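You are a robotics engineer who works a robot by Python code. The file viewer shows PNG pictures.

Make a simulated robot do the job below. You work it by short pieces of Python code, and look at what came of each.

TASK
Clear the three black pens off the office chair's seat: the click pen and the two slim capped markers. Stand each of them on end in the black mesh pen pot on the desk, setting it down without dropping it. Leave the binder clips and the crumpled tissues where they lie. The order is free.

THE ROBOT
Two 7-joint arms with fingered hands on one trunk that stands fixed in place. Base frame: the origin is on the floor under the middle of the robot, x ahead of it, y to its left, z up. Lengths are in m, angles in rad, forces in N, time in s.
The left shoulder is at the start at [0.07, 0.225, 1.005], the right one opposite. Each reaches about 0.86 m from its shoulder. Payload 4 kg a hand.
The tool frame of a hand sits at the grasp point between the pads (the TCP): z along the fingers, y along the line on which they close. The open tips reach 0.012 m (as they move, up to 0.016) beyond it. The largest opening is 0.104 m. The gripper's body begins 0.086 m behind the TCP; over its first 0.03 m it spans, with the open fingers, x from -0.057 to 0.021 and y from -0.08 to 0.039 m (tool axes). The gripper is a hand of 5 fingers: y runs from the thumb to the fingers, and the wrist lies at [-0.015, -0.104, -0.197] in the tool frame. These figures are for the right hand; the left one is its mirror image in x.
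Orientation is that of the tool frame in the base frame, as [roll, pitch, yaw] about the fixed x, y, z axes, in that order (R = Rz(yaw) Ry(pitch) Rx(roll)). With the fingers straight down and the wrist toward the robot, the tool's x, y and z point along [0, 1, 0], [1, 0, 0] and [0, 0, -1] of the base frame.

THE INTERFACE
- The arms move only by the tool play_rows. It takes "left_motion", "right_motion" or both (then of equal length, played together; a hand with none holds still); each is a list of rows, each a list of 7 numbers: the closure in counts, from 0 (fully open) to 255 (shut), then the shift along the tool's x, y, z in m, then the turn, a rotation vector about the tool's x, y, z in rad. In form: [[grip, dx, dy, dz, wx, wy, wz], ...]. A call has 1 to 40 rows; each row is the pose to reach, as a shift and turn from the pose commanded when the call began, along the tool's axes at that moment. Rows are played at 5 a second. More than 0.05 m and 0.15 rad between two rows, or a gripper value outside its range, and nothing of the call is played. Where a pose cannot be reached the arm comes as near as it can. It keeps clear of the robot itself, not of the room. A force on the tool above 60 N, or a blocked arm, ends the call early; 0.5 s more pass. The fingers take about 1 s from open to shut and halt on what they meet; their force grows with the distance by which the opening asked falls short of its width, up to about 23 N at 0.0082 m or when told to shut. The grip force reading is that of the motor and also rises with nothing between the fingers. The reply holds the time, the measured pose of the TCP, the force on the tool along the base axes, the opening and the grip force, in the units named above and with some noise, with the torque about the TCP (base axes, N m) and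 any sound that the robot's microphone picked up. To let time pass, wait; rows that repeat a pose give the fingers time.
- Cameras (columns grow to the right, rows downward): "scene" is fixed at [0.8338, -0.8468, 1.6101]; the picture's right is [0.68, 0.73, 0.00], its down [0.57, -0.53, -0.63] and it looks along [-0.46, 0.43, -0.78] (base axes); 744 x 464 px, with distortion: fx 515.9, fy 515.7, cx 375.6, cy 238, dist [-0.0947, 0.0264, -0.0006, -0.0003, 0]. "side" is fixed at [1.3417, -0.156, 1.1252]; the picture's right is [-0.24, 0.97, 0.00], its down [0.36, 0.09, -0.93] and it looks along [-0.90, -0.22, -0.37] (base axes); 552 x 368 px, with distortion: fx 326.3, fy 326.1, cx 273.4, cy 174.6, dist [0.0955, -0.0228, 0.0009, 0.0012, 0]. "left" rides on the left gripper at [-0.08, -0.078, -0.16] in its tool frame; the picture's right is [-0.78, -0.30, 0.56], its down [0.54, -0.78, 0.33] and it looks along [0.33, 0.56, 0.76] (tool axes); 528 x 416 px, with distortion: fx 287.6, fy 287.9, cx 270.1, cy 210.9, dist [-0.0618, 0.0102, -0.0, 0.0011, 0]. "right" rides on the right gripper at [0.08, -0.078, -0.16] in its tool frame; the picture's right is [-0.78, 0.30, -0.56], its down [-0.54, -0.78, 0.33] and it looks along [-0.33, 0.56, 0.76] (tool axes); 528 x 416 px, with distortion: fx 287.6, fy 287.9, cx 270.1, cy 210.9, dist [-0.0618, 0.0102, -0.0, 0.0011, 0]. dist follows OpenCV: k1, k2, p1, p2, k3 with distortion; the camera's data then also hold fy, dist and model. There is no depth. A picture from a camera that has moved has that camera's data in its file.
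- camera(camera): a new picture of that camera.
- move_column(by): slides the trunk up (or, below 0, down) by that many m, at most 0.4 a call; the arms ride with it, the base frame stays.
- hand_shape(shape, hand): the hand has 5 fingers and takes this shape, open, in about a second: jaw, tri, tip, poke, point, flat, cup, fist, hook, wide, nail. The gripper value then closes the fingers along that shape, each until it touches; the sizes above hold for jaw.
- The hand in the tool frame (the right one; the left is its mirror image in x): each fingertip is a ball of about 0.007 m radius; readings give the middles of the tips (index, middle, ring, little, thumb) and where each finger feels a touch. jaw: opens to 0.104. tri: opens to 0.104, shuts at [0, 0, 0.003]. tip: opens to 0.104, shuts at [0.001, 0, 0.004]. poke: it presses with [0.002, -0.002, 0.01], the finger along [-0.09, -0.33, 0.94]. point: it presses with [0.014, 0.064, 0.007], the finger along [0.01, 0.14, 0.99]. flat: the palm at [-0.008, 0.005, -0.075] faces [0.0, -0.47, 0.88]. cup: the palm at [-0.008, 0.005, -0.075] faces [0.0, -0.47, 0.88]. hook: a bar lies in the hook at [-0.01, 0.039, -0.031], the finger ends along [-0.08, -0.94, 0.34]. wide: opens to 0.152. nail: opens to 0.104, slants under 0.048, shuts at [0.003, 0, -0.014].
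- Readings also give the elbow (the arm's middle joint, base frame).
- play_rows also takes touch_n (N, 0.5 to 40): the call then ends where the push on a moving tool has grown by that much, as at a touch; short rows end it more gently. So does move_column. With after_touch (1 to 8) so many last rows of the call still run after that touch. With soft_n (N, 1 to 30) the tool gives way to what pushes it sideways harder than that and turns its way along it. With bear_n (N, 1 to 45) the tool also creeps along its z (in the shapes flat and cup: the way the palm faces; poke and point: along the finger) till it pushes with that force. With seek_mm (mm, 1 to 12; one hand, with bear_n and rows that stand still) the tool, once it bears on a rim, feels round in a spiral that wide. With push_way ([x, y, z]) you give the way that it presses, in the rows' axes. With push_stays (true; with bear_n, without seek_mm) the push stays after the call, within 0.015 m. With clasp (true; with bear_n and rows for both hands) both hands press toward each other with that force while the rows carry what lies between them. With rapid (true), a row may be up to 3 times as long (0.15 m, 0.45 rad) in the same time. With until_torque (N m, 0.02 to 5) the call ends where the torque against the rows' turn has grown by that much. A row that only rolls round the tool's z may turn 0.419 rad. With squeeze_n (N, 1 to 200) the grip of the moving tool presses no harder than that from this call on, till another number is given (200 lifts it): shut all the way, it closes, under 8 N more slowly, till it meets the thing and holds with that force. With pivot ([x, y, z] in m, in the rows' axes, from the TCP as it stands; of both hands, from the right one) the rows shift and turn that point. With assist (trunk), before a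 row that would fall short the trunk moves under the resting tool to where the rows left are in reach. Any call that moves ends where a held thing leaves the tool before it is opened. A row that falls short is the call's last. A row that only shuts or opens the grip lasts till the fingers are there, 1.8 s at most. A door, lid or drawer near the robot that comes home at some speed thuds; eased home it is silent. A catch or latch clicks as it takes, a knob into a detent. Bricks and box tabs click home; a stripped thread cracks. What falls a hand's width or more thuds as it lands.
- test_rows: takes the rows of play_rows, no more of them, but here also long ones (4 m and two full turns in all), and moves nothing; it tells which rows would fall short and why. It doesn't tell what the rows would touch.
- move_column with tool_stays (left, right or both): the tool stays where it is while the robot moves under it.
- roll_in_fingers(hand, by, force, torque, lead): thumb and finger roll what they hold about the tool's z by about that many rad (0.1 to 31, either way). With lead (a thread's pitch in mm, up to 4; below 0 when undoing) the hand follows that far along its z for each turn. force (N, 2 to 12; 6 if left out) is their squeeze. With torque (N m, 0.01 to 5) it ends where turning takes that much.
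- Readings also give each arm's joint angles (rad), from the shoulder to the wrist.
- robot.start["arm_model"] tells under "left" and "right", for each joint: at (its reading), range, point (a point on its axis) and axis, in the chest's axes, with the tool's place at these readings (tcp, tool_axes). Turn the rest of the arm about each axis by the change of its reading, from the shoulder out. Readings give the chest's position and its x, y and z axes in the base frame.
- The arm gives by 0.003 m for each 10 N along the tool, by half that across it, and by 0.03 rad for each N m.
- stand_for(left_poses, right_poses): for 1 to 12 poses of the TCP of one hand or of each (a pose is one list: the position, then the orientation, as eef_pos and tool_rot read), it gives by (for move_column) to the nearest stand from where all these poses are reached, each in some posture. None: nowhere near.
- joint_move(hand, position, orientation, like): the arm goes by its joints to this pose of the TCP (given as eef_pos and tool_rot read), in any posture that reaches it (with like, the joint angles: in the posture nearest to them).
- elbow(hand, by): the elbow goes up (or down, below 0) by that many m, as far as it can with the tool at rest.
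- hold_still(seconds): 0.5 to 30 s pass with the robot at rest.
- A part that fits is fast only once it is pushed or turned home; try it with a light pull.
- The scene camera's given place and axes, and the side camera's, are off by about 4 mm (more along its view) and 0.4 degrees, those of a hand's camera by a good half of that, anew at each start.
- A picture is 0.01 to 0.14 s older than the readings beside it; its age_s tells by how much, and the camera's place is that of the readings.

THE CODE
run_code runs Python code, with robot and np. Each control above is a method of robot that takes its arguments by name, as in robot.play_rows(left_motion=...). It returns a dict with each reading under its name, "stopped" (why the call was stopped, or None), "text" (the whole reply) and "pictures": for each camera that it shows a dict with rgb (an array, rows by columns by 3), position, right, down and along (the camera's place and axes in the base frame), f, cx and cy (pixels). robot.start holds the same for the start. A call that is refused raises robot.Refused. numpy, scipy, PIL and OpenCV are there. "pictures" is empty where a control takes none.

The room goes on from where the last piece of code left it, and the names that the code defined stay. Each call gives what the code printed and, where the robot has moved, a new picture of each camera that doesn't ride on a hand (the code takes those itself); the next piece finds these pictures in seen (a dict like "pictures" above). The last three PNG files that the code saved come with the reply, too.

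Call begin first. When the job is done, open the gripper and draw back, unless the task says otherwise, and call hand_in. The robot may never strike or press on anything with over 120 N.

Request:
begin()

```text
The code runs in /workdir/runs/start0.
time_s: 0.0
left_eef_pos: [0.6108, -0.0534, 1.1155]
left_tool_rot: [-3.14, 0.0, 1.571]
left_wrist_force: [0.7, -1.2, -0.5]
left_moment: [0.02, 0.01, -0.03]
left_opening: 0.1035
left_grasp_force: 0.0
left_shape: jaw
left_fingertips: [[-0.0056, 0.059, 0.0033], [0.0109, 0.0594, 0.0043], [0.0276, 0.0603, 0.0], [0.0426, 0.0569, -0.019], [-0.0001, -0.0589, 0.0032]]
left_joint angles: [2.107, -0.035, -1.398, 0.885, -1.768, 1.637, -2.236]
left_elbow: [0.3522, 0.1954, 1.1781]
right_eef_pos: [0.3717, -0.4396, 1.0605]
right_tool_rot: [-3.142, -0.001, 1.57]
right_wrist_force: [-0.1, -0.6, 0.8]
right_moment: [-0.05, -0.01, -0.02]
right_opening: 0.1036
right_grasp_force: 0.1
right_shape: jaw
right_fingertips: [[0.0062, 0.058, 0.0032], [-0.0109, 0.0584, 0.0043], [-0.0278, 0.0592, 0.0001], [-0.0436, 0.0573, -0.0194], [0.0002, -0.0588, 0.0011]]
right_joint angles: [0.684, 2.066, -0.148, 1.943, 2.011, -1.309, 0.267]
right_elbow: [-0.0122, -0.5177, 1.1363]
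trunk travel left (down, up): [-0.5, 0.44]
chest position: [-0.0005, -0.0002, 1.0047]
chest axes: [[1.0, -0.0002, -0.0001], [0.0002, 1.0, 0.0002], [0.0001, -0.0002, 1.0]]
at 0 s; pictures: scene, side
```

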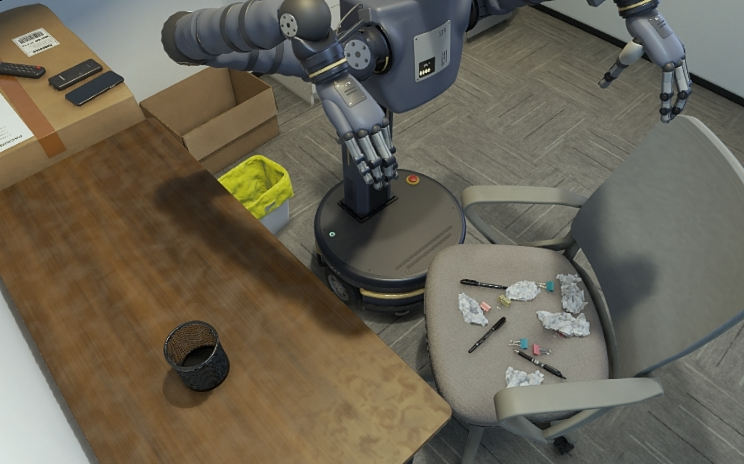

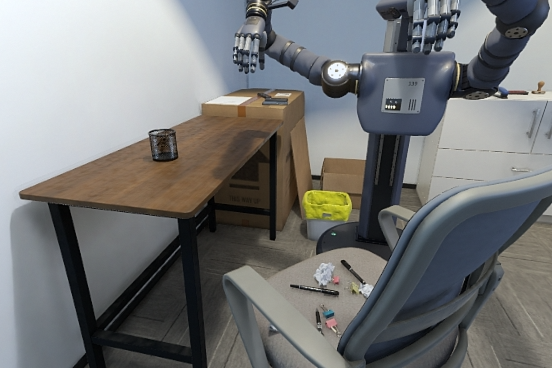

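```python
import json, cv2
from PIL import Image
s=robot.start
for k,v in s.items():
    if k not in ('pictures','text'): print(k, v)
for n,p in s['pictures'].items():
    print(n,{k:v for k,v in p.items() if k!='rgb'})
def crop(p,box,z,name):
    im=Image.fromarray(p['rgb'] if isinstance(p,dict) else p).crop(box); im=im.resize((int(im.width*z),int(im.height*z)),Image.BICUBIC); im.save(name)
crop(s['pictures']['scene'],(420,230,640,420),5,'a.png')
crop(s['pictures']['side'],(260,240,400,360),7,'b.png')
```

```text
stopped None
time_s 0.0
left_eef_pos [0.6108, -0.0534, 1.1155]
left_tool_rot [-3.14, 0.0, 1.571]
left_wrist_force [0.7, -1.2, -0.5]
left_moment [0.02, 0.01, -0.03]
left_opening 0.1035
left_grasp_force 0.0
left_shape jaw
left_fingertips [[-0.0056, 0.059, 0.0033], [0.0109, 0.0594, 0.0043], [0.0276, 0.0603, 0.0], [0.0426, 0.0569, -0.019], [-0.0001, -0.0589, 0.0032]]
left_joint angles [2.107, -0.035, -1.398, 0.885, -1.768, 1.637, -2.236]
left_elbow [0.3522, 0.1954, 1.1781]
right_eef_pos [0.3717, -0.4396, 1.0605]
right_tool_rot [-3.142, -0.001, 1.57]
right_wrist_force [-0.1, -0.6, 0.8]
right_moment [-0.05, -0.01, -0.02]
right_opening 0.1036
right_grasp_force 0.1
right_shape jaw
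right_fingertips [[0.0062, 0.058, 0.0032], [-0.0109, 0.0584, 0.0043], [-0.0278, 0.0592, 0.0001], [-0.0436, 0.0573, -0.0194], [0.0002, -0.0588, 0.0011]]
right_joint angles [0.684, 2.066, -0.148, 1.943, 2.011, -1.309, 0.267]
right_elbow [-0.0122, -0.5177, 1.1363]
trunk travel left (down, up) [-0.5, 0.44]
chest position [-0.0005, -0.0002, 1.0047]
chest axes [[1.0, -0.0002, -0.0001], [0.0002, 1.0, 0.0002], [0.0001, -0.0002, 1.0]]
arm_model {'left': {'at': [2.10644, -0.0356, -1.39818, 0.88575, -1.76784, 1.63642, -2.23646], 'range': [[-1.15192, 2.96706], [-0.40143, 2.56563], [-2.56563, 2.56563], [0.03491, 2.51327], [-2.86234, 2.86234], [-2.00713, 2.00713], [-3.00197, 3.00197]], 'point': [[0.0699, 0.1552, 0.0], [0.0699, 0.2252, 0.0], [0.1549, 0.2217, 0.0505], [0.3511, 0.1938, 0.171], [0.4107, 0.1278, 0.2193], [0.5061, -0.0376, 0.3086], [0.5392, -0.0376, 0.2646]], 'axis': [[0.0, -1.0, 0.0002], [-0.5106, 0.0002, 0.8598], [-0.8593, 0.0356, -0.5103], [0.4977, -0.1719, -0.8501], [-0.4524, 0.7848, -0.4235], [0.6282, 0.6175, 0.4733], [-0.6019, 0.0003, 0.7986]], 'slides': [False, False, False, False, False, False, False], 'tcp': [0.6106, -0.0527, 0.1113], 'tool_axes': [[0.0002, 1.0, -0.0002], [1.0, -0.0002, 0.0001], [0.0001, -0.0002, -1.0]]}, 'right': {'at': [0.68382, 2.06699, -0.14765, 1.9429, 2.0101, -1.30917, 0.26616], 'range': [[-1.15192, 2.96706], [-0.40143, 2.56563], [-2.56563, 2.56563], [0.03491, 2.51327], [-2.86234, 2.86234], [-2.00713, 2.00713], [-3.00197, 3.00197]], 'point': [[0.0699, -0.1548, 0.0001], [0.0699, -0.2248, 0.0001], [0.0401, -0.3118, 0.0367], [-0.0124, -0.5164, 0.1324], [0.0774, -0.508, 0.1783], [0.2671, -0.4543, 0.253], [0.3002, -0.4543, 0.2091]], 'axis': [[0.0, -1.0, 0.0002], [-0.7751, -0.0001, -0.6318], [-0.3008, -0.8793, 0.3692], [-0.4355, 0.471, 0.7671], [0.8997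, 0.2546, 0.3545], [0.2109, -0.9647, 0.1576], [0.6018, 0.0011, -0.7987]], 'slides': [False, False, False, False, False, False, False], 'tcp': [0.3715, -0.4391, 0.0558], 'tool_axes': [[-0.0008, 1.0, 0.0008], [1.0, 0.0008, 0.0], [0.0, 0.0008, -1.0]]}}
scene {'position': array([ 0.8338, -0.8468,  1.6101]), 'right': array([0.6786, 0.7345, 0.    ]), 'down': array([ 0.5702, -0.5268, -0.6304]), 'along': array([-0.463 ,  0.4278, -0.7763]), 'f': 515.9, 'cx': 375.6, 'cy': 238.0, 'fy': 515.7, 'dist': array([-0.0947,  0.0264, -0.0006, -0.0003,  0.    ]), 'model': 'radial', 'age_s': 0.029}
right {'position': array([ 0.2946, -0.3603,  1.2187]), 'right': array([ 0.295 , -0.7767,  0.5566]), 'down': array([-0.7771, -0.5339, -0.3332]), 'along': array([ 0.5559, -0.3343, -0.761 ]), 'f': 287.6, 'cx': 270.1, 'cy': 210.9, 'fy': 287.9, 'dist': array([-0.0618,  0.0102, -0.    ,  0.0011,  0.    ]), 'model': 'radial', 'age_s': 0.051}
left {'position': array([ 0.5324, -0.1337,  1.2763]), 'right': array([-0.2964, -0.7766, -0.5559]), 'down': array([-0.7766,  0.5347, -0.3329]), 'along': array([ 0.5558,  0.3331, -0.7617]), 'f': 287.6, 'cx': 270.1, 'cy': 210.9, 'fy': 287.9, 'dist': array([-0.0618,  0.0102, -0.    ,  0.0011,  0.    ]), 'model': 'radial', 'age_s': 0.019}
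side {'position': array([ 1.3417, -0.156 ,  1.1252]), 'right': array([-0.2364,  0.9716,  0.    ]), 'down': array([ 0.3601,  0.0876, -0.9288]), 'along': array([-0.9024, -0.2196, -0.3707]), 'f': 326.3, 'cx': 273.4, 'cy': 174.6, 'fy': 326.1, 'dist': array([ 0.0955, -0.0228,  0.0009,  0.0012,  0.    ]), 'model': 'radial', 'age_s': 0.039}
at 0 s; pictures: a.png, b.png
```

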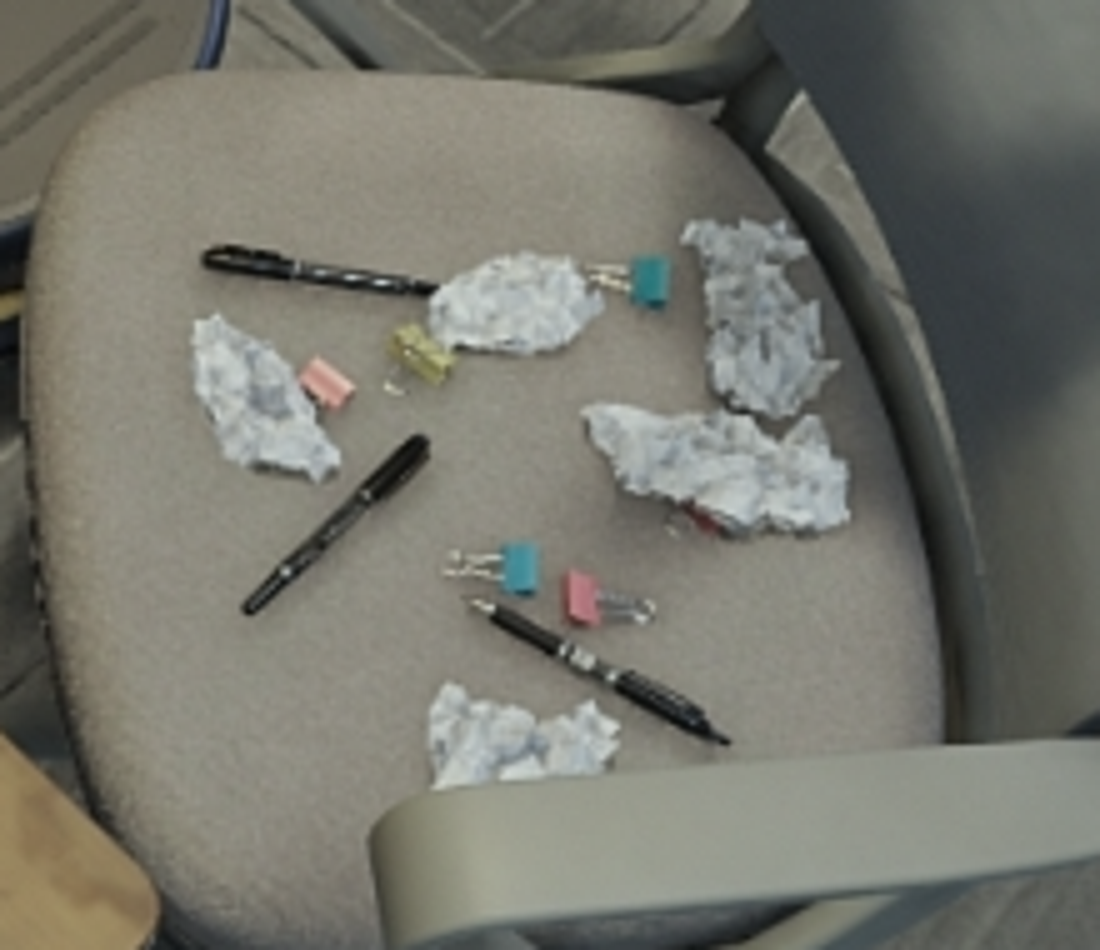

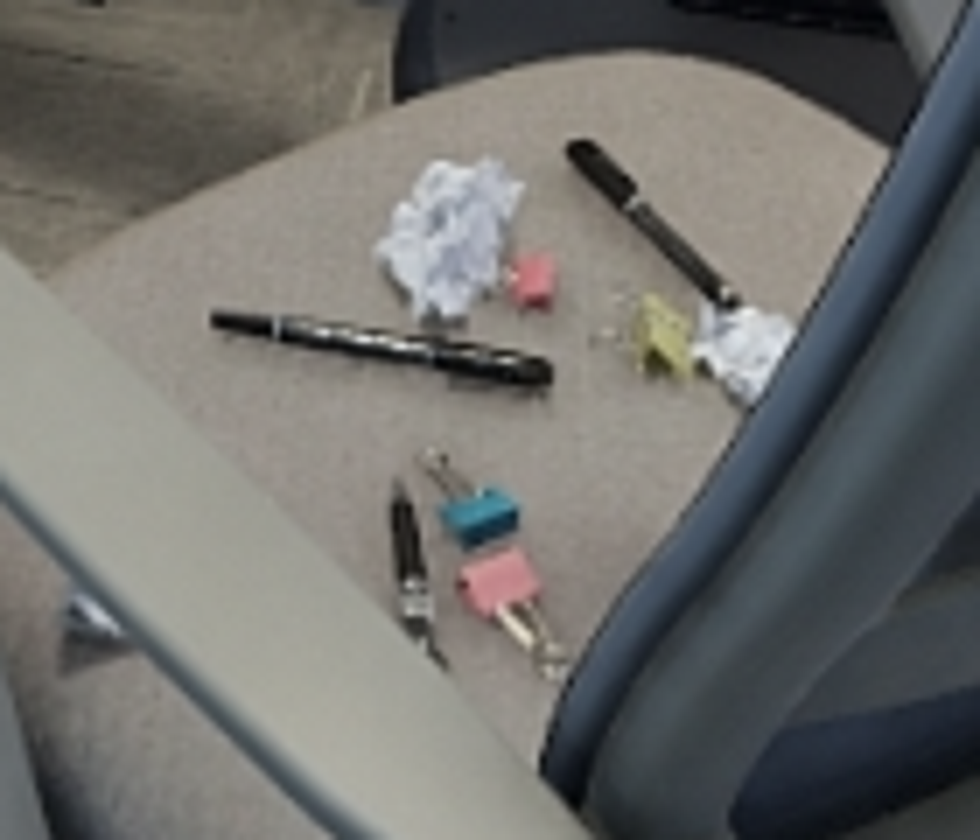

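```python
from scipy.spatial.transform import Rotation as Rot
np.set_printoptions(precision=4,suppress=True,linewidth=160)
def Kof(p): return np.array([[p['f'],0,p['cx']],[0,p.get('fy',p['f']),p['cy']],[0,0,1.]])
def Rof(p): return np.array([p['right'],p['down'],p['along']],float)
def ray(p,uv):
    x=cv2.undistortPointsIter(np.array([[uv]],float),Kof(p),np.array(p['dist'],float),None,None,(3,50,1e-9))[0,0]
    d=Rof(p).T@np.array([x[0],x[1],1.]); return np.array(p['position'],float),d/np.linalg.norm(d)
def proj(p,X):
    X=np.atleast_2d(np.array(X,float)); c=(X-p['position'])@Rof(p).T
    return cv2.projectPoints(c,np.zeros(3),np.zeros(3),Kof(p),np.array(p['dist'],float))[0][:,0]
def onz(p,uv,z):
    o,d=ray(p,uv); return o+d*(z-o[2])/d[2]
def tri(*obs):
    A=np.zeros((3,3));b=np.zeros(3);rs=[]
    for p,uv in obs:
        o,d=ray(p,uv);M=np.eye(3)-np.outer(d,d);A+=M;b+=M@o;rs.append((o,M))
    X=np.linalg.solve(A,b); return X,[round(float(np.linalg.norm(M@(X-o))),4) for o,M in rs]
P0=s['pictures']; sc=P0['scene']; sd=P0['side']
A=lambda x,y:(420+x/5-0.5,230+y/5-0.5)
B=lambda x,y:(260+x/7-0.5,240+y/7-0.5)
for n,a,b in [('m1 cap',(203,258),(572,145)),('m1 ring',(297,268),(632,203)),('m2 cap',(425,440),(552,372)),('m2 tail',(245,610),(210,320)),('click tip',(470,600),(397,480)),('click mid',(580,657),(417,603)),('teal',(520,568),(480,515)),('pink',(582,597),(500,580)),('pink2',(327,382),(533,280))]:
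    print(n,*tri((sc,A(*a)),(sd,B(*b))))
print('pot rim',tri((sc,(191,343)),(sd,(162,132))))
print('desk corner',tri((sc,(451,411)),(sd,(190,213))))
Image.fromarray(P0['left']['rgb']).resize((1056,832),Image.BICUBIC).save('a.png')
Image.fromarray(P0['right']['rgb']).resize((1056,832),Image.BICUBIC).save('b.png')
c1=Image.fromarray(sc['rgb']).crop((150,305,250,405)).resize((700,700),Image.BICUBIC)
c2=Image.fromarray(sd['rgb']).crop((138,120,188,170)).resize((700,700),Image.BICUBIC)
im=Image.new('RGB',(1400,700));im.paste(c1,(0,0));im.paste(c2,(700,0));im.save('c.png')
```

```text
m1 cap [ 0.4155 -0.1521  0.4656] [0.0014, 0.0014]
m1 ring [ 0.4564 -0.1238  0.47  ] [0.0023, 0.0023]
m2 cap [ 0.5685 -0.1533  0.4656] [0.0015, 0.0015]
m2 tail [ 0.5685 -0.2931  0.4628] [0.0028, 0.0028]
click tip [ 0.6408 -0.2077  0.4646] [0.0014, 0.0014]
click mid [ 0.6975 -0.1939  0.4659] [0.0018, 0.0018]
teal [ 0.6472 -0.1752  0.4625] [0.0022, 0.0022]
pink [ 0.6783 -0.1661  0.4644] [0.0017, 0.0017]
pink2 [ 0.5117 -0.1634  0.464 ] [0.0024, 0.0024]
pot rim (array([ 0.33  , -0.8043,  0.8349]), [0.0024, 0.0024])
desk corner (array([ 0.6845, -0.5302,  0.7319]), [0.0003, 0.0003])
at 0 s; pictures: a.png, b.png, c.png
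```

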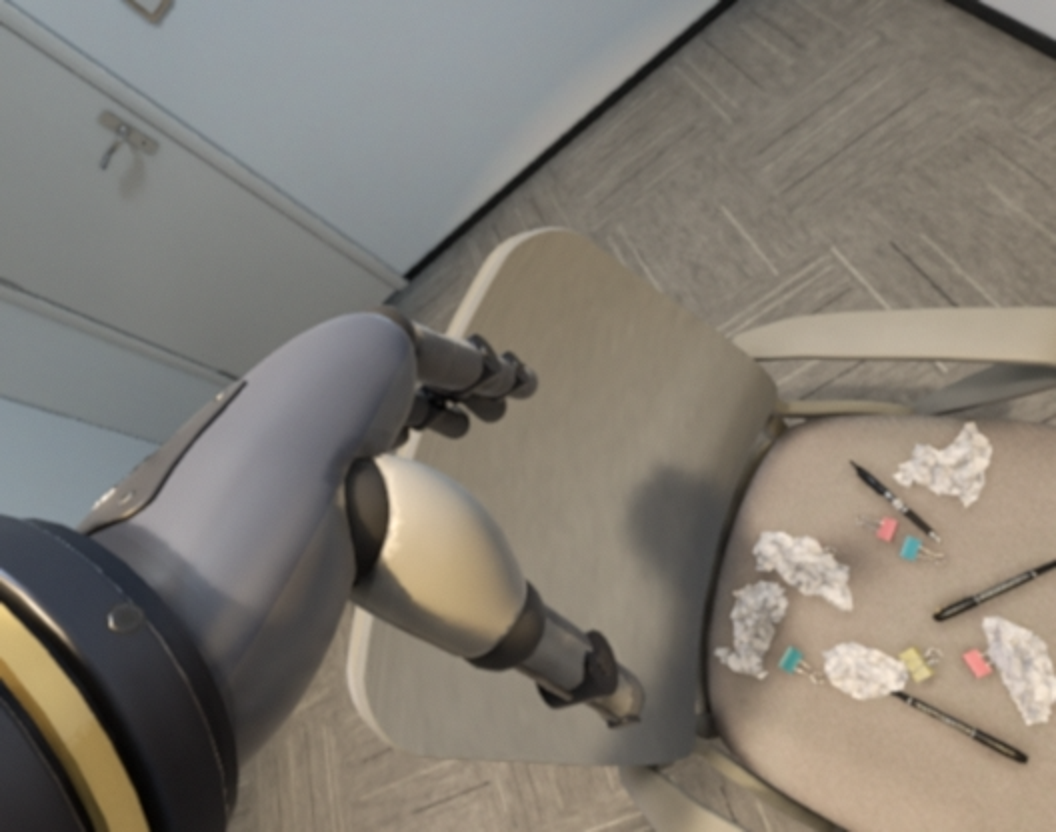

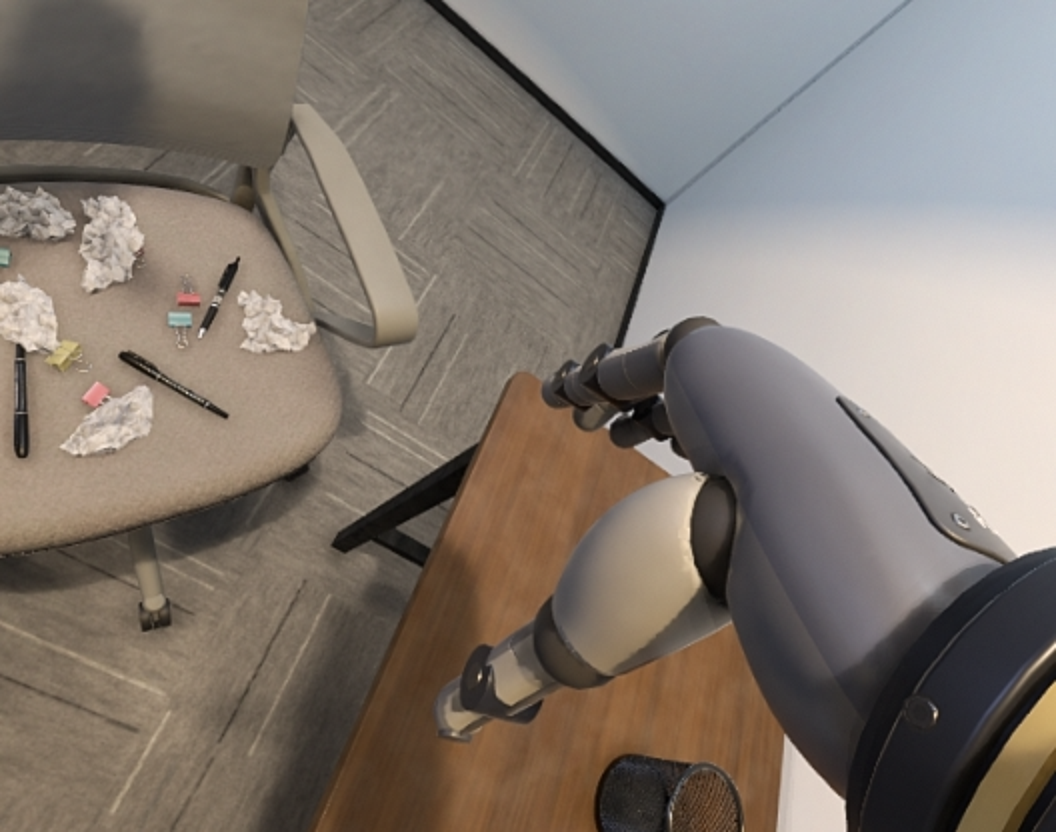

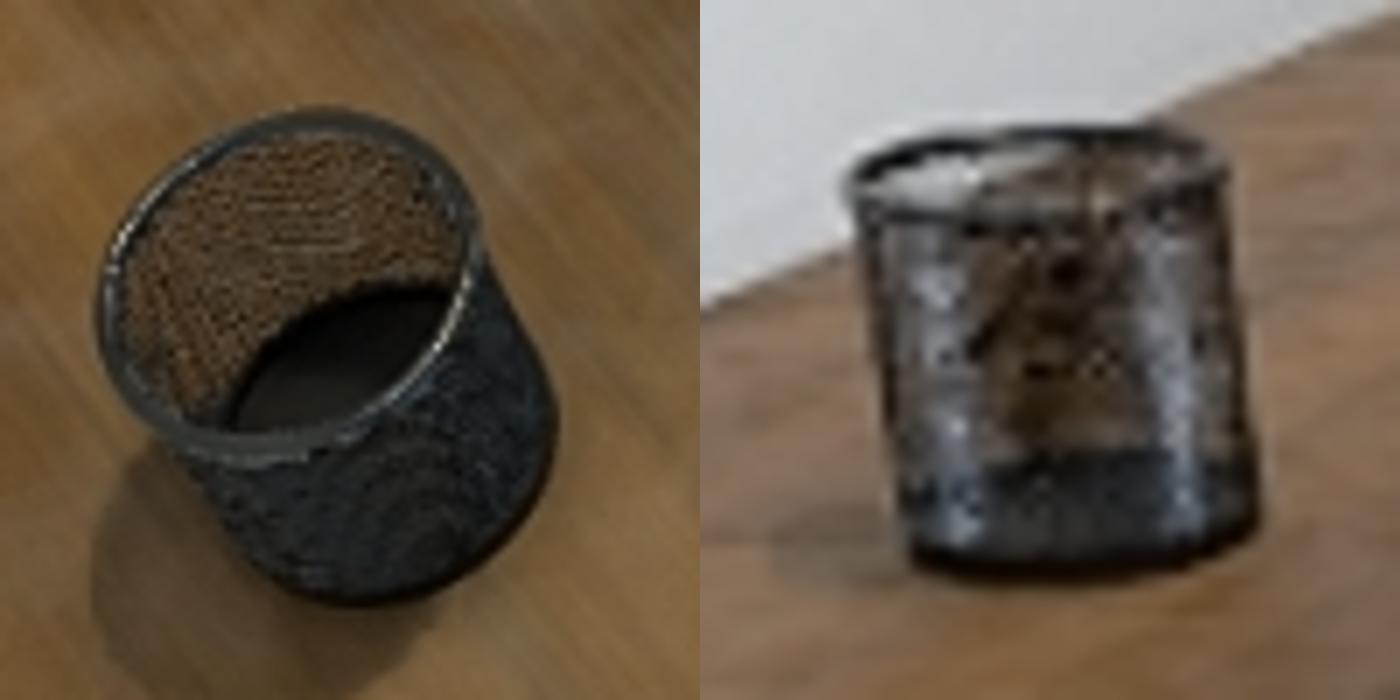

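```python
L0=P0['left'];R0=P0['right']
H=lambda x,y:(x/2-0.25,y/2-0.25)
print('m1 cap',tri((sc,A(203,258)),(sd,B(572,145)),(L0,H(1026,758)),(R0,H(22,457))))
print('m1 tail',tri((L0,H(892,694)),(R0,H(20,344))))
print('m2 cap',tri((sc,A(425,440)),(sd,B(552,372)),(L0,H(935,617)),(R0,H(120,355))))
print('m2 tail',tri((sc,A(245,610)),(sd,B(210,320)),(R0,H(228,416))))
print('ck tip',tri((sc,A(470,600)),(sd,B(397,480)),(L0,H(941,543)),(R0,H(200,338))))
print('ck btn',tri((sc,A(730,742)),(L0,H(850,461)),(R0,H(239,258))))
print('far arm front',tri((sc,(497,405)),(sd,(235,272)),(R0,H(395,335))))
print('far arm back',tri((sc,(660,385)),(L0,H(738,345)),(R0,H(300,106))))
print('near arm front',tri((sc,(466,193)),(sd,(388,210))))
print('near arm back',onz(sc,(585,198),0.66))
print('back top near',tri((sc,(680,117)),(L0,H(365,720))))
print('desk edge',onz(sc,(150,120),0.732),onz(sc,(451,411),0.732),onz(sc,(0,290),0.732),onz(sc,(90,460),0.732))
r=robot.hand_shape(shape='nail',hand='right'); print(r['text'])
p=robot.camera(camera='right')['pictures']['right']; crop(p,(0,0,528,416),2,'a.png')
```

```text
m1 cap (array([ 0.4231, -0.1518,  0.4709]), [0.0068, 0.0016, 0.0055, 0.0024])
m1 tail (array([ 0.5262, -0.0685,  0.4694]), [0.0007, 0.0007])
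m2 cap (array([ 0.5742, -0.1533,  0.4706]), [0.0056, 0.0015, 0.0053, 0.0021])
m2 tail (array([ 0.5733, -0.2919,  0.4682]), [0.0054, 0.0036, 0.005])
ck tip (array([ 0.6452, -0.2066,  0.469 ]), [0.005, 0.0021, 0.0031, 0.0023])
ck btn (array([ 0.7784, -0.1761,  0.4732]), [0.0057, 0.0056, 0.0009])
far arm front (array([ 0.7216, -0.4034,  0.6055]), [0.0052, 0.0009, 0.0051])
far arm back (array([ 0.9302, -0.1389,  0.6254]), [0.0008, 0.0019, 0.0012])
near arm front (array([ 0.2884, -0.0123,  0.6055]), [0.0046, 0.0046])
near arm back [0.5358 0.1629 0.66  ]
back top near (array([0.6346, 0.2389, 0.941 ]), [0.0033, 0.0033])
desk edge [-0.4222 -0.536   0.732 ] [ 0.6843 -0.5299  0.732 ] [-0.1249 -1.0435  0.732 ] [ 0.3378 -1.041   0.732 ]
time_s: 0.9
left_eef_pos: [0.6107, -0.0532, 1.1156]
left_tool_rot: [-3.14, 0.0, 1.571]
left_wrist_force: [-0.2, -0.4, 0.0]
left_moment: [-0.01, -0.03, 0.0]
left_opening: 0.1035
left_grasp_force: 0.0
left_shape: jaw
left_fingertips: [[-0.0056, 0.059, 0.0033], [0.0109, 0.0594, 0.0043], [0.0276, 0.0603, 0.0], [0.0426, 0.0569, -0.019], [-0.0001, -0.0589, 0.0032]]
left_joint angles: [2.107, -0.035, -1.398, 0.885, -1.768, 1.637, -2.236]
left_elbow: [0.3511, 0.1927, 1.1743]
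right_eef_pos: [0.3717, -0.4395, 1.0605]
right_tool_rot: [-3.142, -0.001, 1.57]
right_wrist_force: [1.1, 0.3, 0.1]
right_moment: [0.01, 0.03, 0.0]
right_opening: 0.1031
right_grasp_force: 0.0
right_shape: nail
right_fingertips: [[0.0018, 0.0581, 0.0032], [-0.0093, -0.0037, -0.0431], [-0.0248, -0.0081, -0.0504], [-0.0375, -0.0082, -0.0568], [0.0002, -0.0588, 0.0011]]
right_joint angles: [0.684, 2.066, -0.148, 1.943, 2.011, -1.309, 0.267]
right_elbow: [-0.0122, -0.5177, 1.1363]
trunk travel left (down, up): [-0.5, 0.44]
chest position: [-0.0005, -0.0002, 1.0047]
chest axes: [[1.0, 0.0001, -0.0001], [-0.0001, 1.0, 0.0002], [0.0001, -0.0002, 1.0]]
at 1 s; pictures: scene, side, a.png
```

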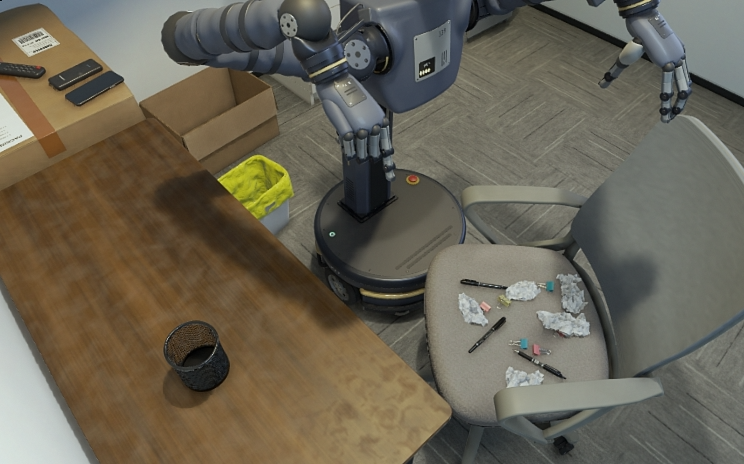

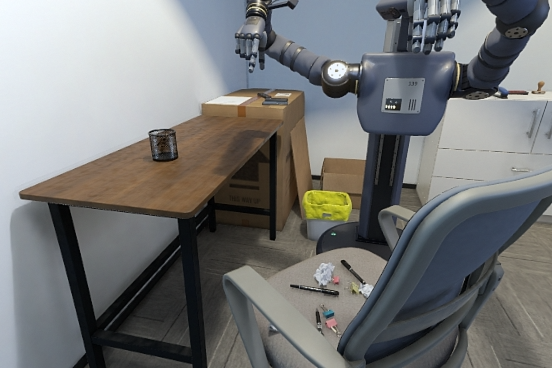

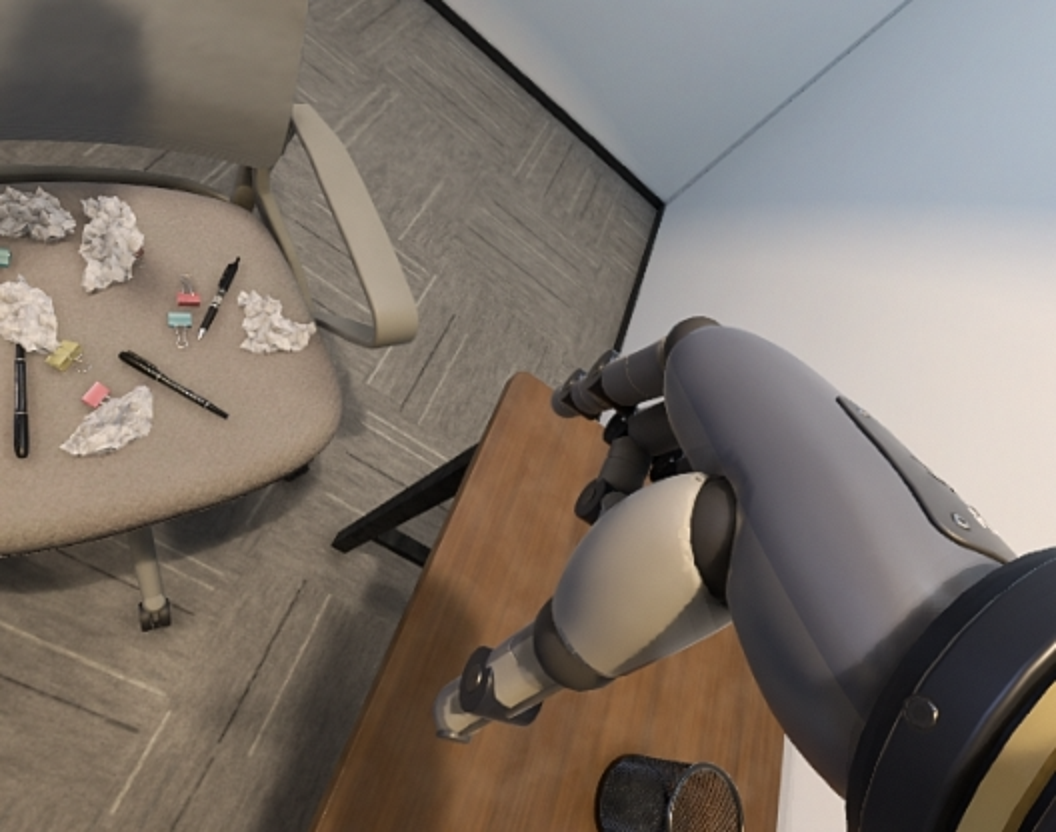

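```python
ST=dict(r)
def upd(r):
    ST.update({k:v for k,v in r.items() if k!='pictures'}); return r
def pose(h='right'):
    return np.array(ST[h+'_eef_pos']),Rot.from_euler('xyz',ST[h+'_tool_rot']).as_matrix()
def show(h='right'):
    print('t',ST['time_s'],'stop',ST['stopped'],'pos',ST[h+'_eef_pos'],'rot',ST[h+'_tool_rot'],'F',ST[h+'_wrist_force'],'M',ST[h+'_moment'],'open',ST[h+'_opening'],'gf',ST[h+'_grasp_force'],'\n  q',ST[h+'_joint angles'],'elb',ST[h+'_elbow'],'chest',ST['chest position'][2],'tips',ST[h+'_fingertips'][0],ST[h+'_fingertips'][4])
AM=s['arm_model']
def fk(h,q,cz):
    m=AM[h];R=np.eye(3);t=np.zeros(3);pts=[];axs=[]
    for i in range(7):
        a=np.array(m['axis'][i]);a=a/np.linalg.norm(a);p=np.array(m['point'][i])
        pts.append(R@p+t);axs.append(R@a)
        Ri=Rot.from_rotvec(a*(q[i]-m['at'][i])).as_matrix()
        t=R@(p-Ri@p)+t;R=R@Ri
    c=np.array([0,0,cz])
    return R@np.array(m['tcp'])+t+c,R@np.array(m['tool_axes']).T,np.array(pts)+c,np.array(axs)
print(fk('right',ST['right_joint angles'],1.0047))
for g in [140,170,190,205,220,235,255]:
    r=upd(robot.play_rows(right_motion=[[g,0,0,0,0,0,0]]*2)); print(g,r['right_opening'],r['right_grasp_force'],r['right_fingertips'])
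    if g in(205,255):
        p=robot.camera(camera='right')['pictures']['right']; crop(p,(150,150,400,400),4,f'g{g}.png')
print(r['text'])
```

```text
(array([ 0.3716, -0.4387,  1.0603]), array([[-0.001 ,  1.    , -0.0002],
       [ 1.    ,  0.001 ,  0.003 ],
       [ 0.003 , -0.0002, -1.    ]]), array([[ 0.0699, -0.1548,  1.0048],
       [ 0.0699, -0.2248,  1.0048],
       [ 0.0401, -0.3118,  1.0413],
       [-0.0122, -0.5166,  1.1369],
       [ 0.0776, -0.5081,  1.1827],
       [ 0.2672, -0.4544,  1.2575],
       [ 0.3003, -0.4543,  1.2136]]), array([[ 0.    , -1.    ,  0.0002],
       [-0.775 , -0.0001, -0.632 ],
       [-0.3003, -0.8798,  0.3685],
       [-0.4356,  0.4701,  0.7676],
       [ 0.8996,  0.2548,  0.3546],
       [ 0.2118, -0.9648,  0.1559],
       [ 0.6016,  0.003 , -0.7988]]))
140 0.0457 0.0 [[0.0009, 0.0294, -0.0148], [-0.009, -0.0038, -0.0477], [-0.0251, -0.0068, -0.0546], [-0.0372, -0.0081, -0.0623], [0.0018, -0.0308, -0.0147]]
170 0.0336 0.0 [[0.0032, 0.0238, -0.014], [-0.009, -0.0038, -0.0477], [-0.0251, -0.0068, -0.0546], [-0.0369, -0.008, -0.0627], [-0.0001, -0.0252, -0.0151]]
190 0.0262 0.0 [[0.0013, 0.0199, -0.014], [-0.009, -0.0038, -0.0477], [-0.0251, -0.0068, -0.0546], [-0.0369, -0.008, -0.0627], [0.0019, -0.0211, -0.0154]]
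205 0.0206 0.0 [[0.0032, 0.0179, -0.0145], [-0.009, -0.0038, -0.0477], [-0.0251, -0.0068, -0.0546], [-0.0372, -0.008, -0.0614], [0.004, -0.0183, -0.0152]]
220 0.0147 0.1 [[0.0036, 0.0144, -0.0138], [-0.009, -0.0038, -0.0477], [-0.0251, -0.0068, -0.0546], [-0.0354, -0.0079, -0.0619], [0.0026, -0.0149, -0.0141]]
235 0.0079 0.1 [[0.0041, 0.0106, -0.0137], [-0.009, -0.0038, -0.0477], [-0.0251, -0.0068, -0.0546], [-0.0354, -0.0079, -0.0619], [0.0031, -0.0112, -0.0153]]
255 0.0 23.2 [[0.0045, 0.0043, -0.0135], [-0.0082, -0.0043, -0.0495], [-0.0253, -0.0069, -0.0587], [-0.0361, -0.0078, -0.0642], [0.0026, -0.0064, -0.0156]]
time_s: 9.6
left_eef_pos: [0.6108, -0.0533, 1.1155]
left_tool_rot: [-3.14, 0.0, 1.571]
left_wrist_force: [0.2, 0.6, 0.5]
left_mean force: [0.15, -0.15, 0.04]
left_moment: [0.04, 0.01, 0.02]
left_opening: 0.1035
left_grasp_force: 0.0
left_shape: jaw
left_fingertips: [[-0.0056, 0.059, 0.0033], [0.0109, 0.0594, 0.0043], [0.0276, 0.0603, 0.0], [0.0426, 0.0569, -0.019], [-0.0001, -0.0589, 0.0032]]
left_joint angles: [2.107, -0.035, -1.398, 0.885, -1.768, 1.637, -2.236]
left_elbow: [0.3511, 0.1927, 1.1743]
right_eef_pos: [0.3718, -0.4396, 1.0605]
right_tool_rot: [-3.142, -0.001, 1.57]
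right_wrist_force: [-0.4, -0.8, 0.4]
right_mean force: [0.26, -0.04, -0.02]
right_moment: [-0.01, -0.02, 0.03]
right_opening: 0.0
right_grasp_force: 23.2
right_shape: nail
right_fingertips: [[0.0045, 0.0043, -0.0135], [-0.0082, -0.0043, -0.0495], [-0.0253, -0.0069, -0.0587], [-0.0361, -0.0078, -0.0642], [0.0026, -0.0064, -0.0156]]
right_joint angles: [0.684, 2.066, -0.148, 1.943, 2.011, -1.309, 0.267]
right_elbow: [-0.0122, -0.5177, 1.1363]
right joints allow a turn about the tool's z of: [2.443, -2.094]
trunk travel left (down, up): [-0.5, 0.44]
chest position: [-0.0005, -0.0002, 1.0047]
chest axes: [[1.0, 0.0, -0.0001], [0.0, 1.0, 0.0002], [0.0001, -0.0002, 1.0]]
at 10 s; pictures: scene, side, g205.png, g255.png
```

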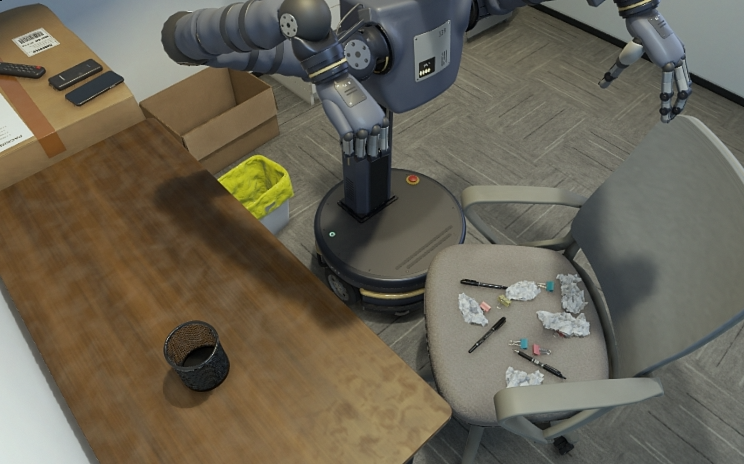

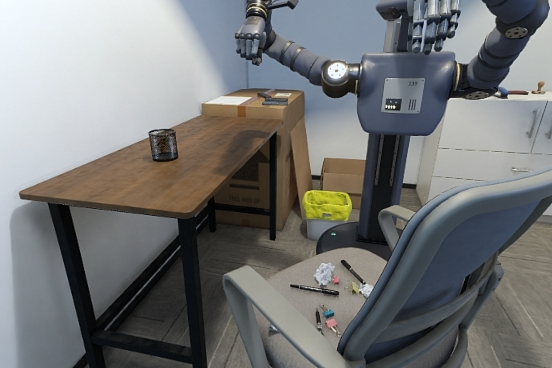

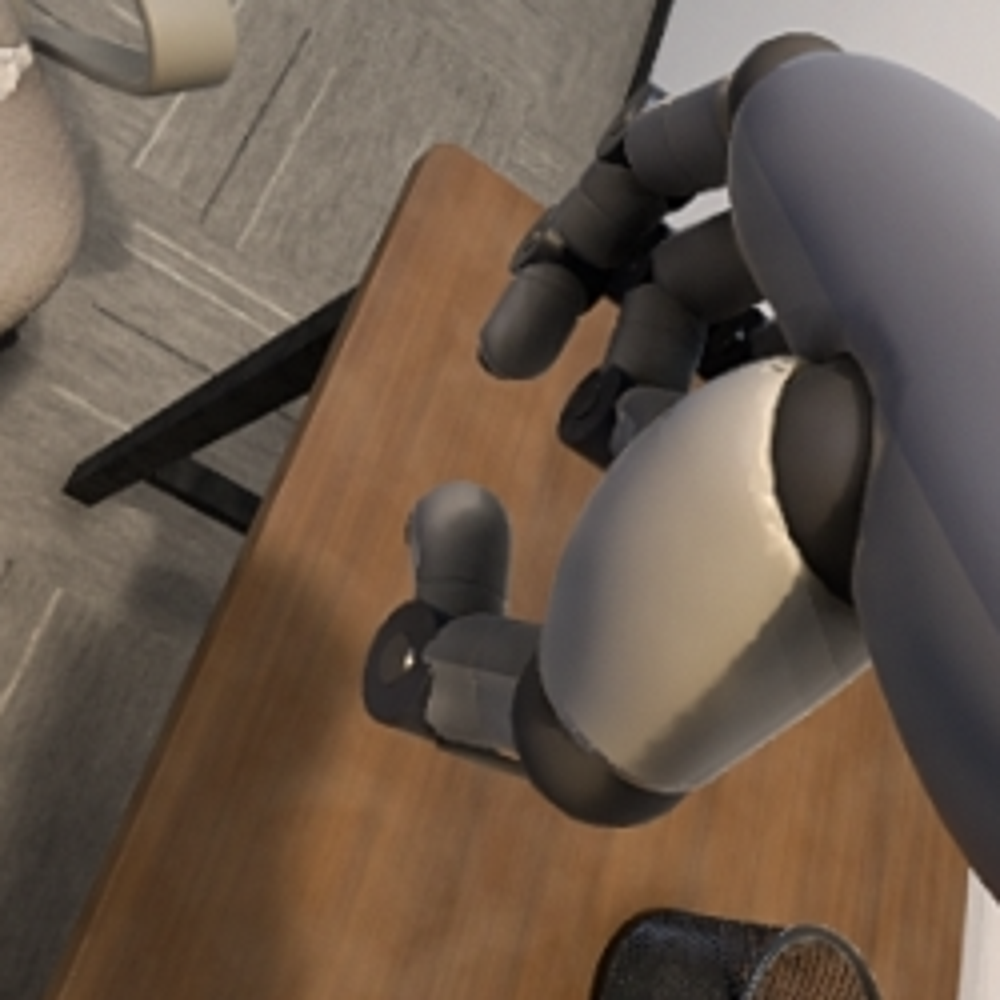

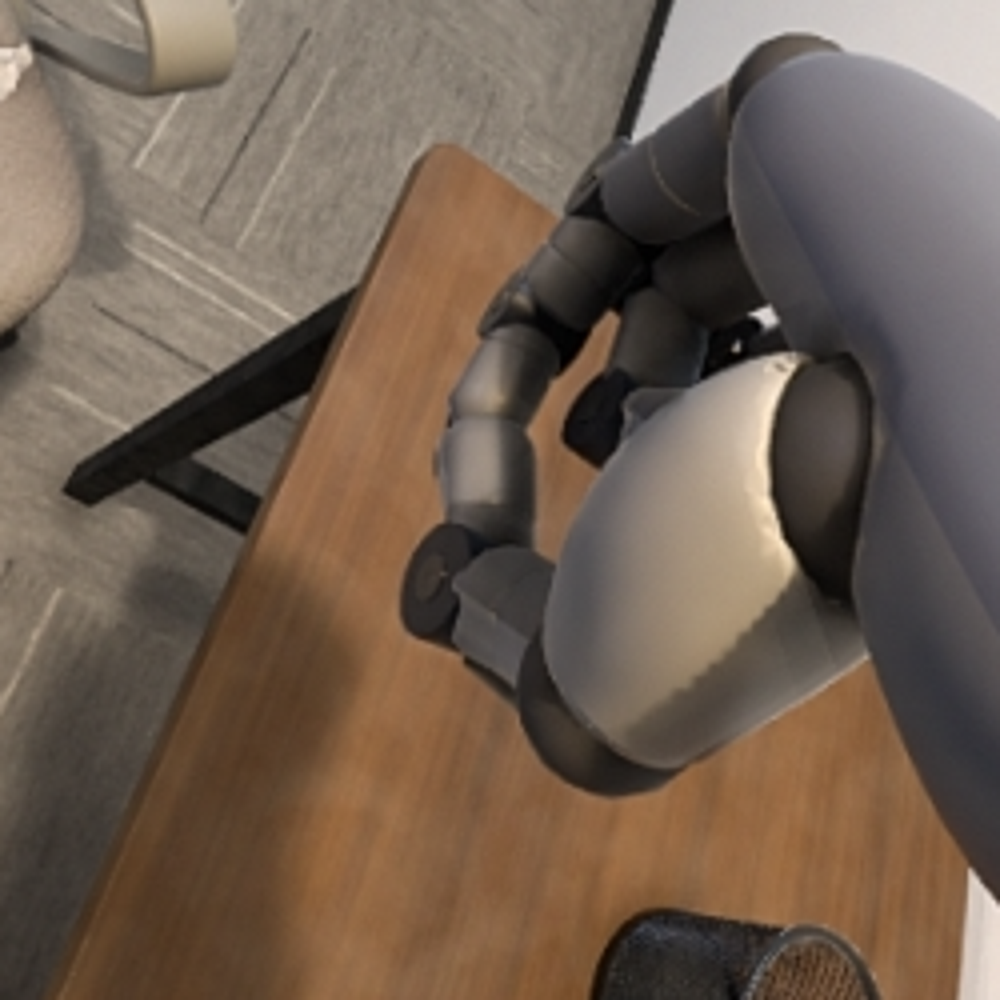

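```python
from scipy.optimize import least_squares
def ik(h,p,R,cz,q0,w=0.01):
    rg=np.array(AM[h]['range']);lo=rg[:,0]+0.03;hi=rg[:,1]-0.03
    q0=np.clip(q0,lo+1e-4,hi-1e-4)
    def f(q):
        a,b,_,_=fk(h,q,cz)
        return np.r_[(a-p)*10,Rot.from_matrix(b@R.T).as_rotvec()*2,(q-q0)*w]
    o=least_squares(f,q0,bounds=(lo,hi),max_nfev=60)
    return o.x,np.linalg.norm(o.fun[:6])
def Rdown(xdir,tilt=0):
    # tool x along xdir (horizontal), z down; tilt>0 leans z toward +x
    x=np.array([xdir[0],xdir[1],0.]);x/=np.linalg.norm(x);z=np.array([0,0,-1.]);y=np.cross(z,x)
    return np.c_[x,y,z]@Rot.from_rotvec([0,tilt,0]).as_matrix()
qR=np.array(ST['right_joint angles'])
for n,p,xd in [('m2',(0.573,-0.27,0.455),(0,1)),('m1',(0.44,-0.138,0.455),(0.78,0.63)),('ck',(0.67,-0.2,0.455),(0.975,0.22))]:
  for tl in (0,0.4):
    for cz in (0.9,0.8,0.7):
        q,e=ik('right',np.array(p),Rdown(xd,tl),cz,qR);pts=fk('right',q,cz)[2]
        print(n,tl,cz,'err %.3f'%e,q.round(2),'elb',pts[3].round(2),'wr',pts[5].round(2))
for az in (90,45,0,-45):
  for tl in (0,-0.7,-1.2):
    xd=(np.cos(np.radians(az)),np.sin(np.radians(az)))
    cz=1.0
    q,e=ik('right',np.array([0.33,-0.80,0.86]),Rdown(xd,tl),cz,qR);pts=fk('right',q,cz)[2]
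    print('pot',az,tl,'err %.3f'%e,q.round(2),'elb',pts[3].round(2),'wr',pts[5].round(2), Rdown(xd,tl)[:,0].round(2))
```

```text
m2 0 0.9 err 0.000 [ 0.48  0.74 -0.76  1.61  0.46 -0.99  0.7 ] elb [ 0.2  -0.44  0.68] wr [ 0.47 -0.28  0.65]
m2 0 0.8 err 0.000 [ 0.63  0.85 -0.77  1.8   0.61 -1.19  0.73] elb [ 0.22 -0.46  0.62] wr [ 0.47 -0.28  0.65]
m2 0 0.7 err 0.000 [-0.93  2.37  0.52  1.9   1.06 -0.61  1.39] elb [ 0.27 -0.45  0.83] wr [ 0.47 -0.29  0.65]
m2 0.4 0.9 err 0.000 [ 0.41  0.81 -0.66  1.48  1.01 -0.68  0.44] elb [ 0.18 -0.46  0.69] wr [ 0.47 -0.36  0.63]
m2 0.4 0.8 err 0.000 [ 0.51  0.94 -0.63  1.69  1.04 -0.86  0.6 ] elb [ 0.18 -0.48  0.63] wr [ 0.47 -0.36  0.63]
m2 0.4 0.7 err 0.000 [-0.84  2.4   0.22  1.81  2.21 -0.01  0.48] elb [ 0.27 -0.45  0.85] wr [ 0.47 -0.36  0.63]
m1 0 0.9 err 0.000 [ 0.52  0.43 -1.15  1.86  0.04 -1.94  1.91] elb [ 0.23 -0.35  0.64] wr [ 0.36 -0.07  0.65]
m1 0 0.8 err 0.000 [ 1.18  0.53 -1.66  2.06  0.71 -1.98  2.38] elb [ 0.34 -0.37  0.69] wr [ 0.36 -0.07  0.65]
m1 0 0.7 err 0.000 [ 1.55  0.53 -1.72  2.16  1.08 -1.98  2.47] elb [ 0.36 -0.37  0.69] wr [ 0.36 -0.07  0.65]
m1 0.4 0.9 err 0.000 [ 0.18  0.52 -0.94  2.02 -0.29 -1.57  2.  ] elb [ 0.13 -0.37  0.61] wr [ 0.3  -0.11  0.63]
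m1 0.4 0.8 err 0.000 [ 0.37  0.55 -0.95  2.26 -0.12 -1.87  1.96] elb [ 0.18 -0.38  0.53] wr [ 0.3  -0.11  0.63]
m1 0.4 0.7 err 0.001 [ 1.23  0.71 -1.52  2.41  0.58 -1.98  2.53] elb [ 0.32 -0.42  0.61] wr [ 0.3  -0.11  0.63]
ck 0 0.9 err 0.000 [ 1.08  0.06 -1.28  0.55  0.47 -1.5   1.95] elb [ 0.36 -0.22  0.75] wr [ 0.63 -0.1   0.65]
ck 0 0.8 err 0.000 [ 1.15  0.19 -1.19  0.89  0.48 -1.78  1.93] elb [ 0.37 -0.27  0.67] wr [ 0.63 -0.1   0.65]
ck 0 0.7 err 0.994 [-1.12  2.54  0.86  1.63  1.39 -1.2   2.32] elb [ 0.33 -0.4   0.81] wr [ 0.54 -0.21  0.69]
ck 0.4 0.9 err 0.000 [ 0.81  0.27 -1.04  1.09  0.06 -1.46  2.25] elb [ 0.31 -0.3   0.68] wr [ 0.56 -0.12  0.63]
ck 0.4 0.8 err 0.000 [ 0.9   0.35 -1.    1.33  0.15 -1.69  2.17] elb [ 0.32 -0.32  0.61] wr [ 0.56 -0.12  0.63]
ck 0.4 0.7 err 0.000 [ 1.06  0.39 -0.99  1.45  0.27 -1.87  2.11] elb [ 0.35 -0.33  0.56] wr [ 0.56 -0.12  0.63]
pot 90 0 err 0.000 [ 0.7   1.71 -0.73  0.72  2.2  -1.26 -1.01] elb [ 0.06 -0.55  1.04] wr [ 0.23 -0.81  1.06] [0. 1. 0.]
pot 90 -0.7 err 0.000 [ 0.7   2.09 -1.16  1.55  1.56 -0.35 -0.43] elb [-0.02 -0.52  1.12] wr [ 0.23 -0.68  1.02] [ 0.    0.76 -0.64]
pot 90 -1.2 err 0.000 [ 1.01  2.04 -1.46  1.8   0.05 -0.6   0.57] elb [-0.04 -0.53  1.07] wr [ 0.23 -0.62  0.95] [ 0.    0.36 -0.93]
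pot 45 0 err 0.000 [ 0.63  1.97 -0.96  1.24  1.86 -0.77  0.19] elb [ 0.01 -0.54  1.1 ] wr [ 0.25 -0.74  1.06] [0.71 0.71 0.  ]
pot 45 -0.7 err 0.000 [ 0.27  1.92 -0.63  1.49  0.98 -1.09  0.64] elb [ 0.06 -0.54  1.1 ] wr [ 0.34 -0.64  1.02] [ 0.54  0.54 -0.64]
pot 45 -1.2 err 0.000 [-0.32  1.96 -0.3   1.52  0.68 -1.35  0.77] elb [ 0.13 -0.53  1.11] wr [ 0.38 -0.6   0.95] [ 0.26  0.26 -0.93]
pot 0 0 err 0.000 [ 0.33  1.93 -0.65  1.3   1.35 -1.15  1.29] elb [ 0.05 -0.54  1.1 ] wr [ 0.31 -0.7   1.06] [1. 0. 0.]
pot 0 -0.7 err 0.000 [-0.86  2.21 -0.19  0.82  1.78 -1.33  0.9 ] elb [ 0.23 -0.49  1.11] wr [ 0.45 -0.7   1.02] [ 0.76  0.   -0.64]
pot 0 -1.2 err 0.248 [-1.12  2.24  0.    0.75  1.54 -1.54  0.71] elb [ 0.26 -0.48  1.07] wr [ 0.48 -0.67  0.96] [ 0.36  0.   -0.93]
pot -45 0 err 0.000 [ 1.05  1.36 -0.6   0.93  0.53 -1.95  1.58] elb [ 0.15 -0.55  0.98] wr [ 0.39 -0.72  1.06] [ 0.71 -0.71  0.  ]
pot -45 -0.7 err 0.572 [-1.12  2.17  0.    0.41  2.   -1.75  1.18] elb [ 0.25 -0.5   1.06] wr [ 0.44 -0.74  1.04] [ 0.54 -0.54 -0.64]
pot -45 -1.2 err 1.141 [-1.12  2.19  0.    0.53  1.84 -1.86  0.92] elb [ 0.25 -0.49  1.06] wr [ 0.46 -0.72  1.01] [ 0.26 -0.26 -0.93]
at 10 s; pictures: none, as the robot has not moved
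```

```python
G={'left':0,'right':205}
def mkrows(h,p,R,step=0.03,astep=0.1,g=None,about=None,n=None):
    p0,R0=pose(h);g=G[h] if g is None else g
    if R is None:R=R0
    rv=Rot.from_matrix(R0.T@R).as_rotvec();p=np.array(p,float)
    ab=np.zeros(3) if about is None else np.array(about)
    a0=p0+R0@ab; a1=p if about is not None else p
    N=n or max(1,int(np.ceil(max((np.linalg.norm(a1-a0)+np.linalg.norm(ab)*np.linalg.norm(rv))/step,np.linalg.norm(rv)/astep))))
    rows=[]
    for i in range(1,N+1):
        u=i/N;Ri=R0@Rot.from_rotvec(rv*u).as_matrix();pi=a0+(a1-a0)*u-Ri@ab
        rows.append([g]+list(map(float,R0.T@(pi-p0)))+list(map(float,rv*u)))
    return rows
def mv(h,p,R=None,step=0.03,astep=0.1,g=None,about=None,test=False,**kw):
    rows=mkrows(h,p,R,step,astep,g,about)
    if len(rows)>40: rows=mkrows(h,p,R,step,astep,g,about,n=40)
    if test:
        r=robot.test_rows(**{h+'_motion':rows});print(r['text']);return r
    if g is not None:G[h]=g
    r=upd(robot.play_rows(**{h+'_motion':rows},**kw));show(h);return r
mv('left',(0.38,0.42,1.17),test=True)
r=mv('left',(0.38,0.42,1.17))
r=upd(robot.play_rows(right_motion=[[195,0,0,0,0,0,0]]*2));G['right']=195
```

```text
every row is in reach
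left fingertips at the last pose, as now bent (base frame): [[0.438, 0.414, 1.167], [0.439, 0.431, 1.166], [0.44, 0.448, 1.17], [0.437, 0.463, 1.189], [0.321, 0.42, 1.168]]
t 13.7 stop None pos [0.3781, 0.4222, 1.1709] rot [-3.14, 0.002, 1.571] F [0.2, -0.1, 0.0] M [0.0, 0.01, 0.0] open 0.1038 gf 0.1 
  q [2.44, 1.25, -1.333, 1.635, -1.461, 2.012, -2.723] elb [0.1471, 0.5334, 1.1001] chest 1.0048 tips [-0.0056, 0.059, 0.0033] [-0.0001, -0.0589, 0.0032]
at 15 s; pictures: scene, side
```

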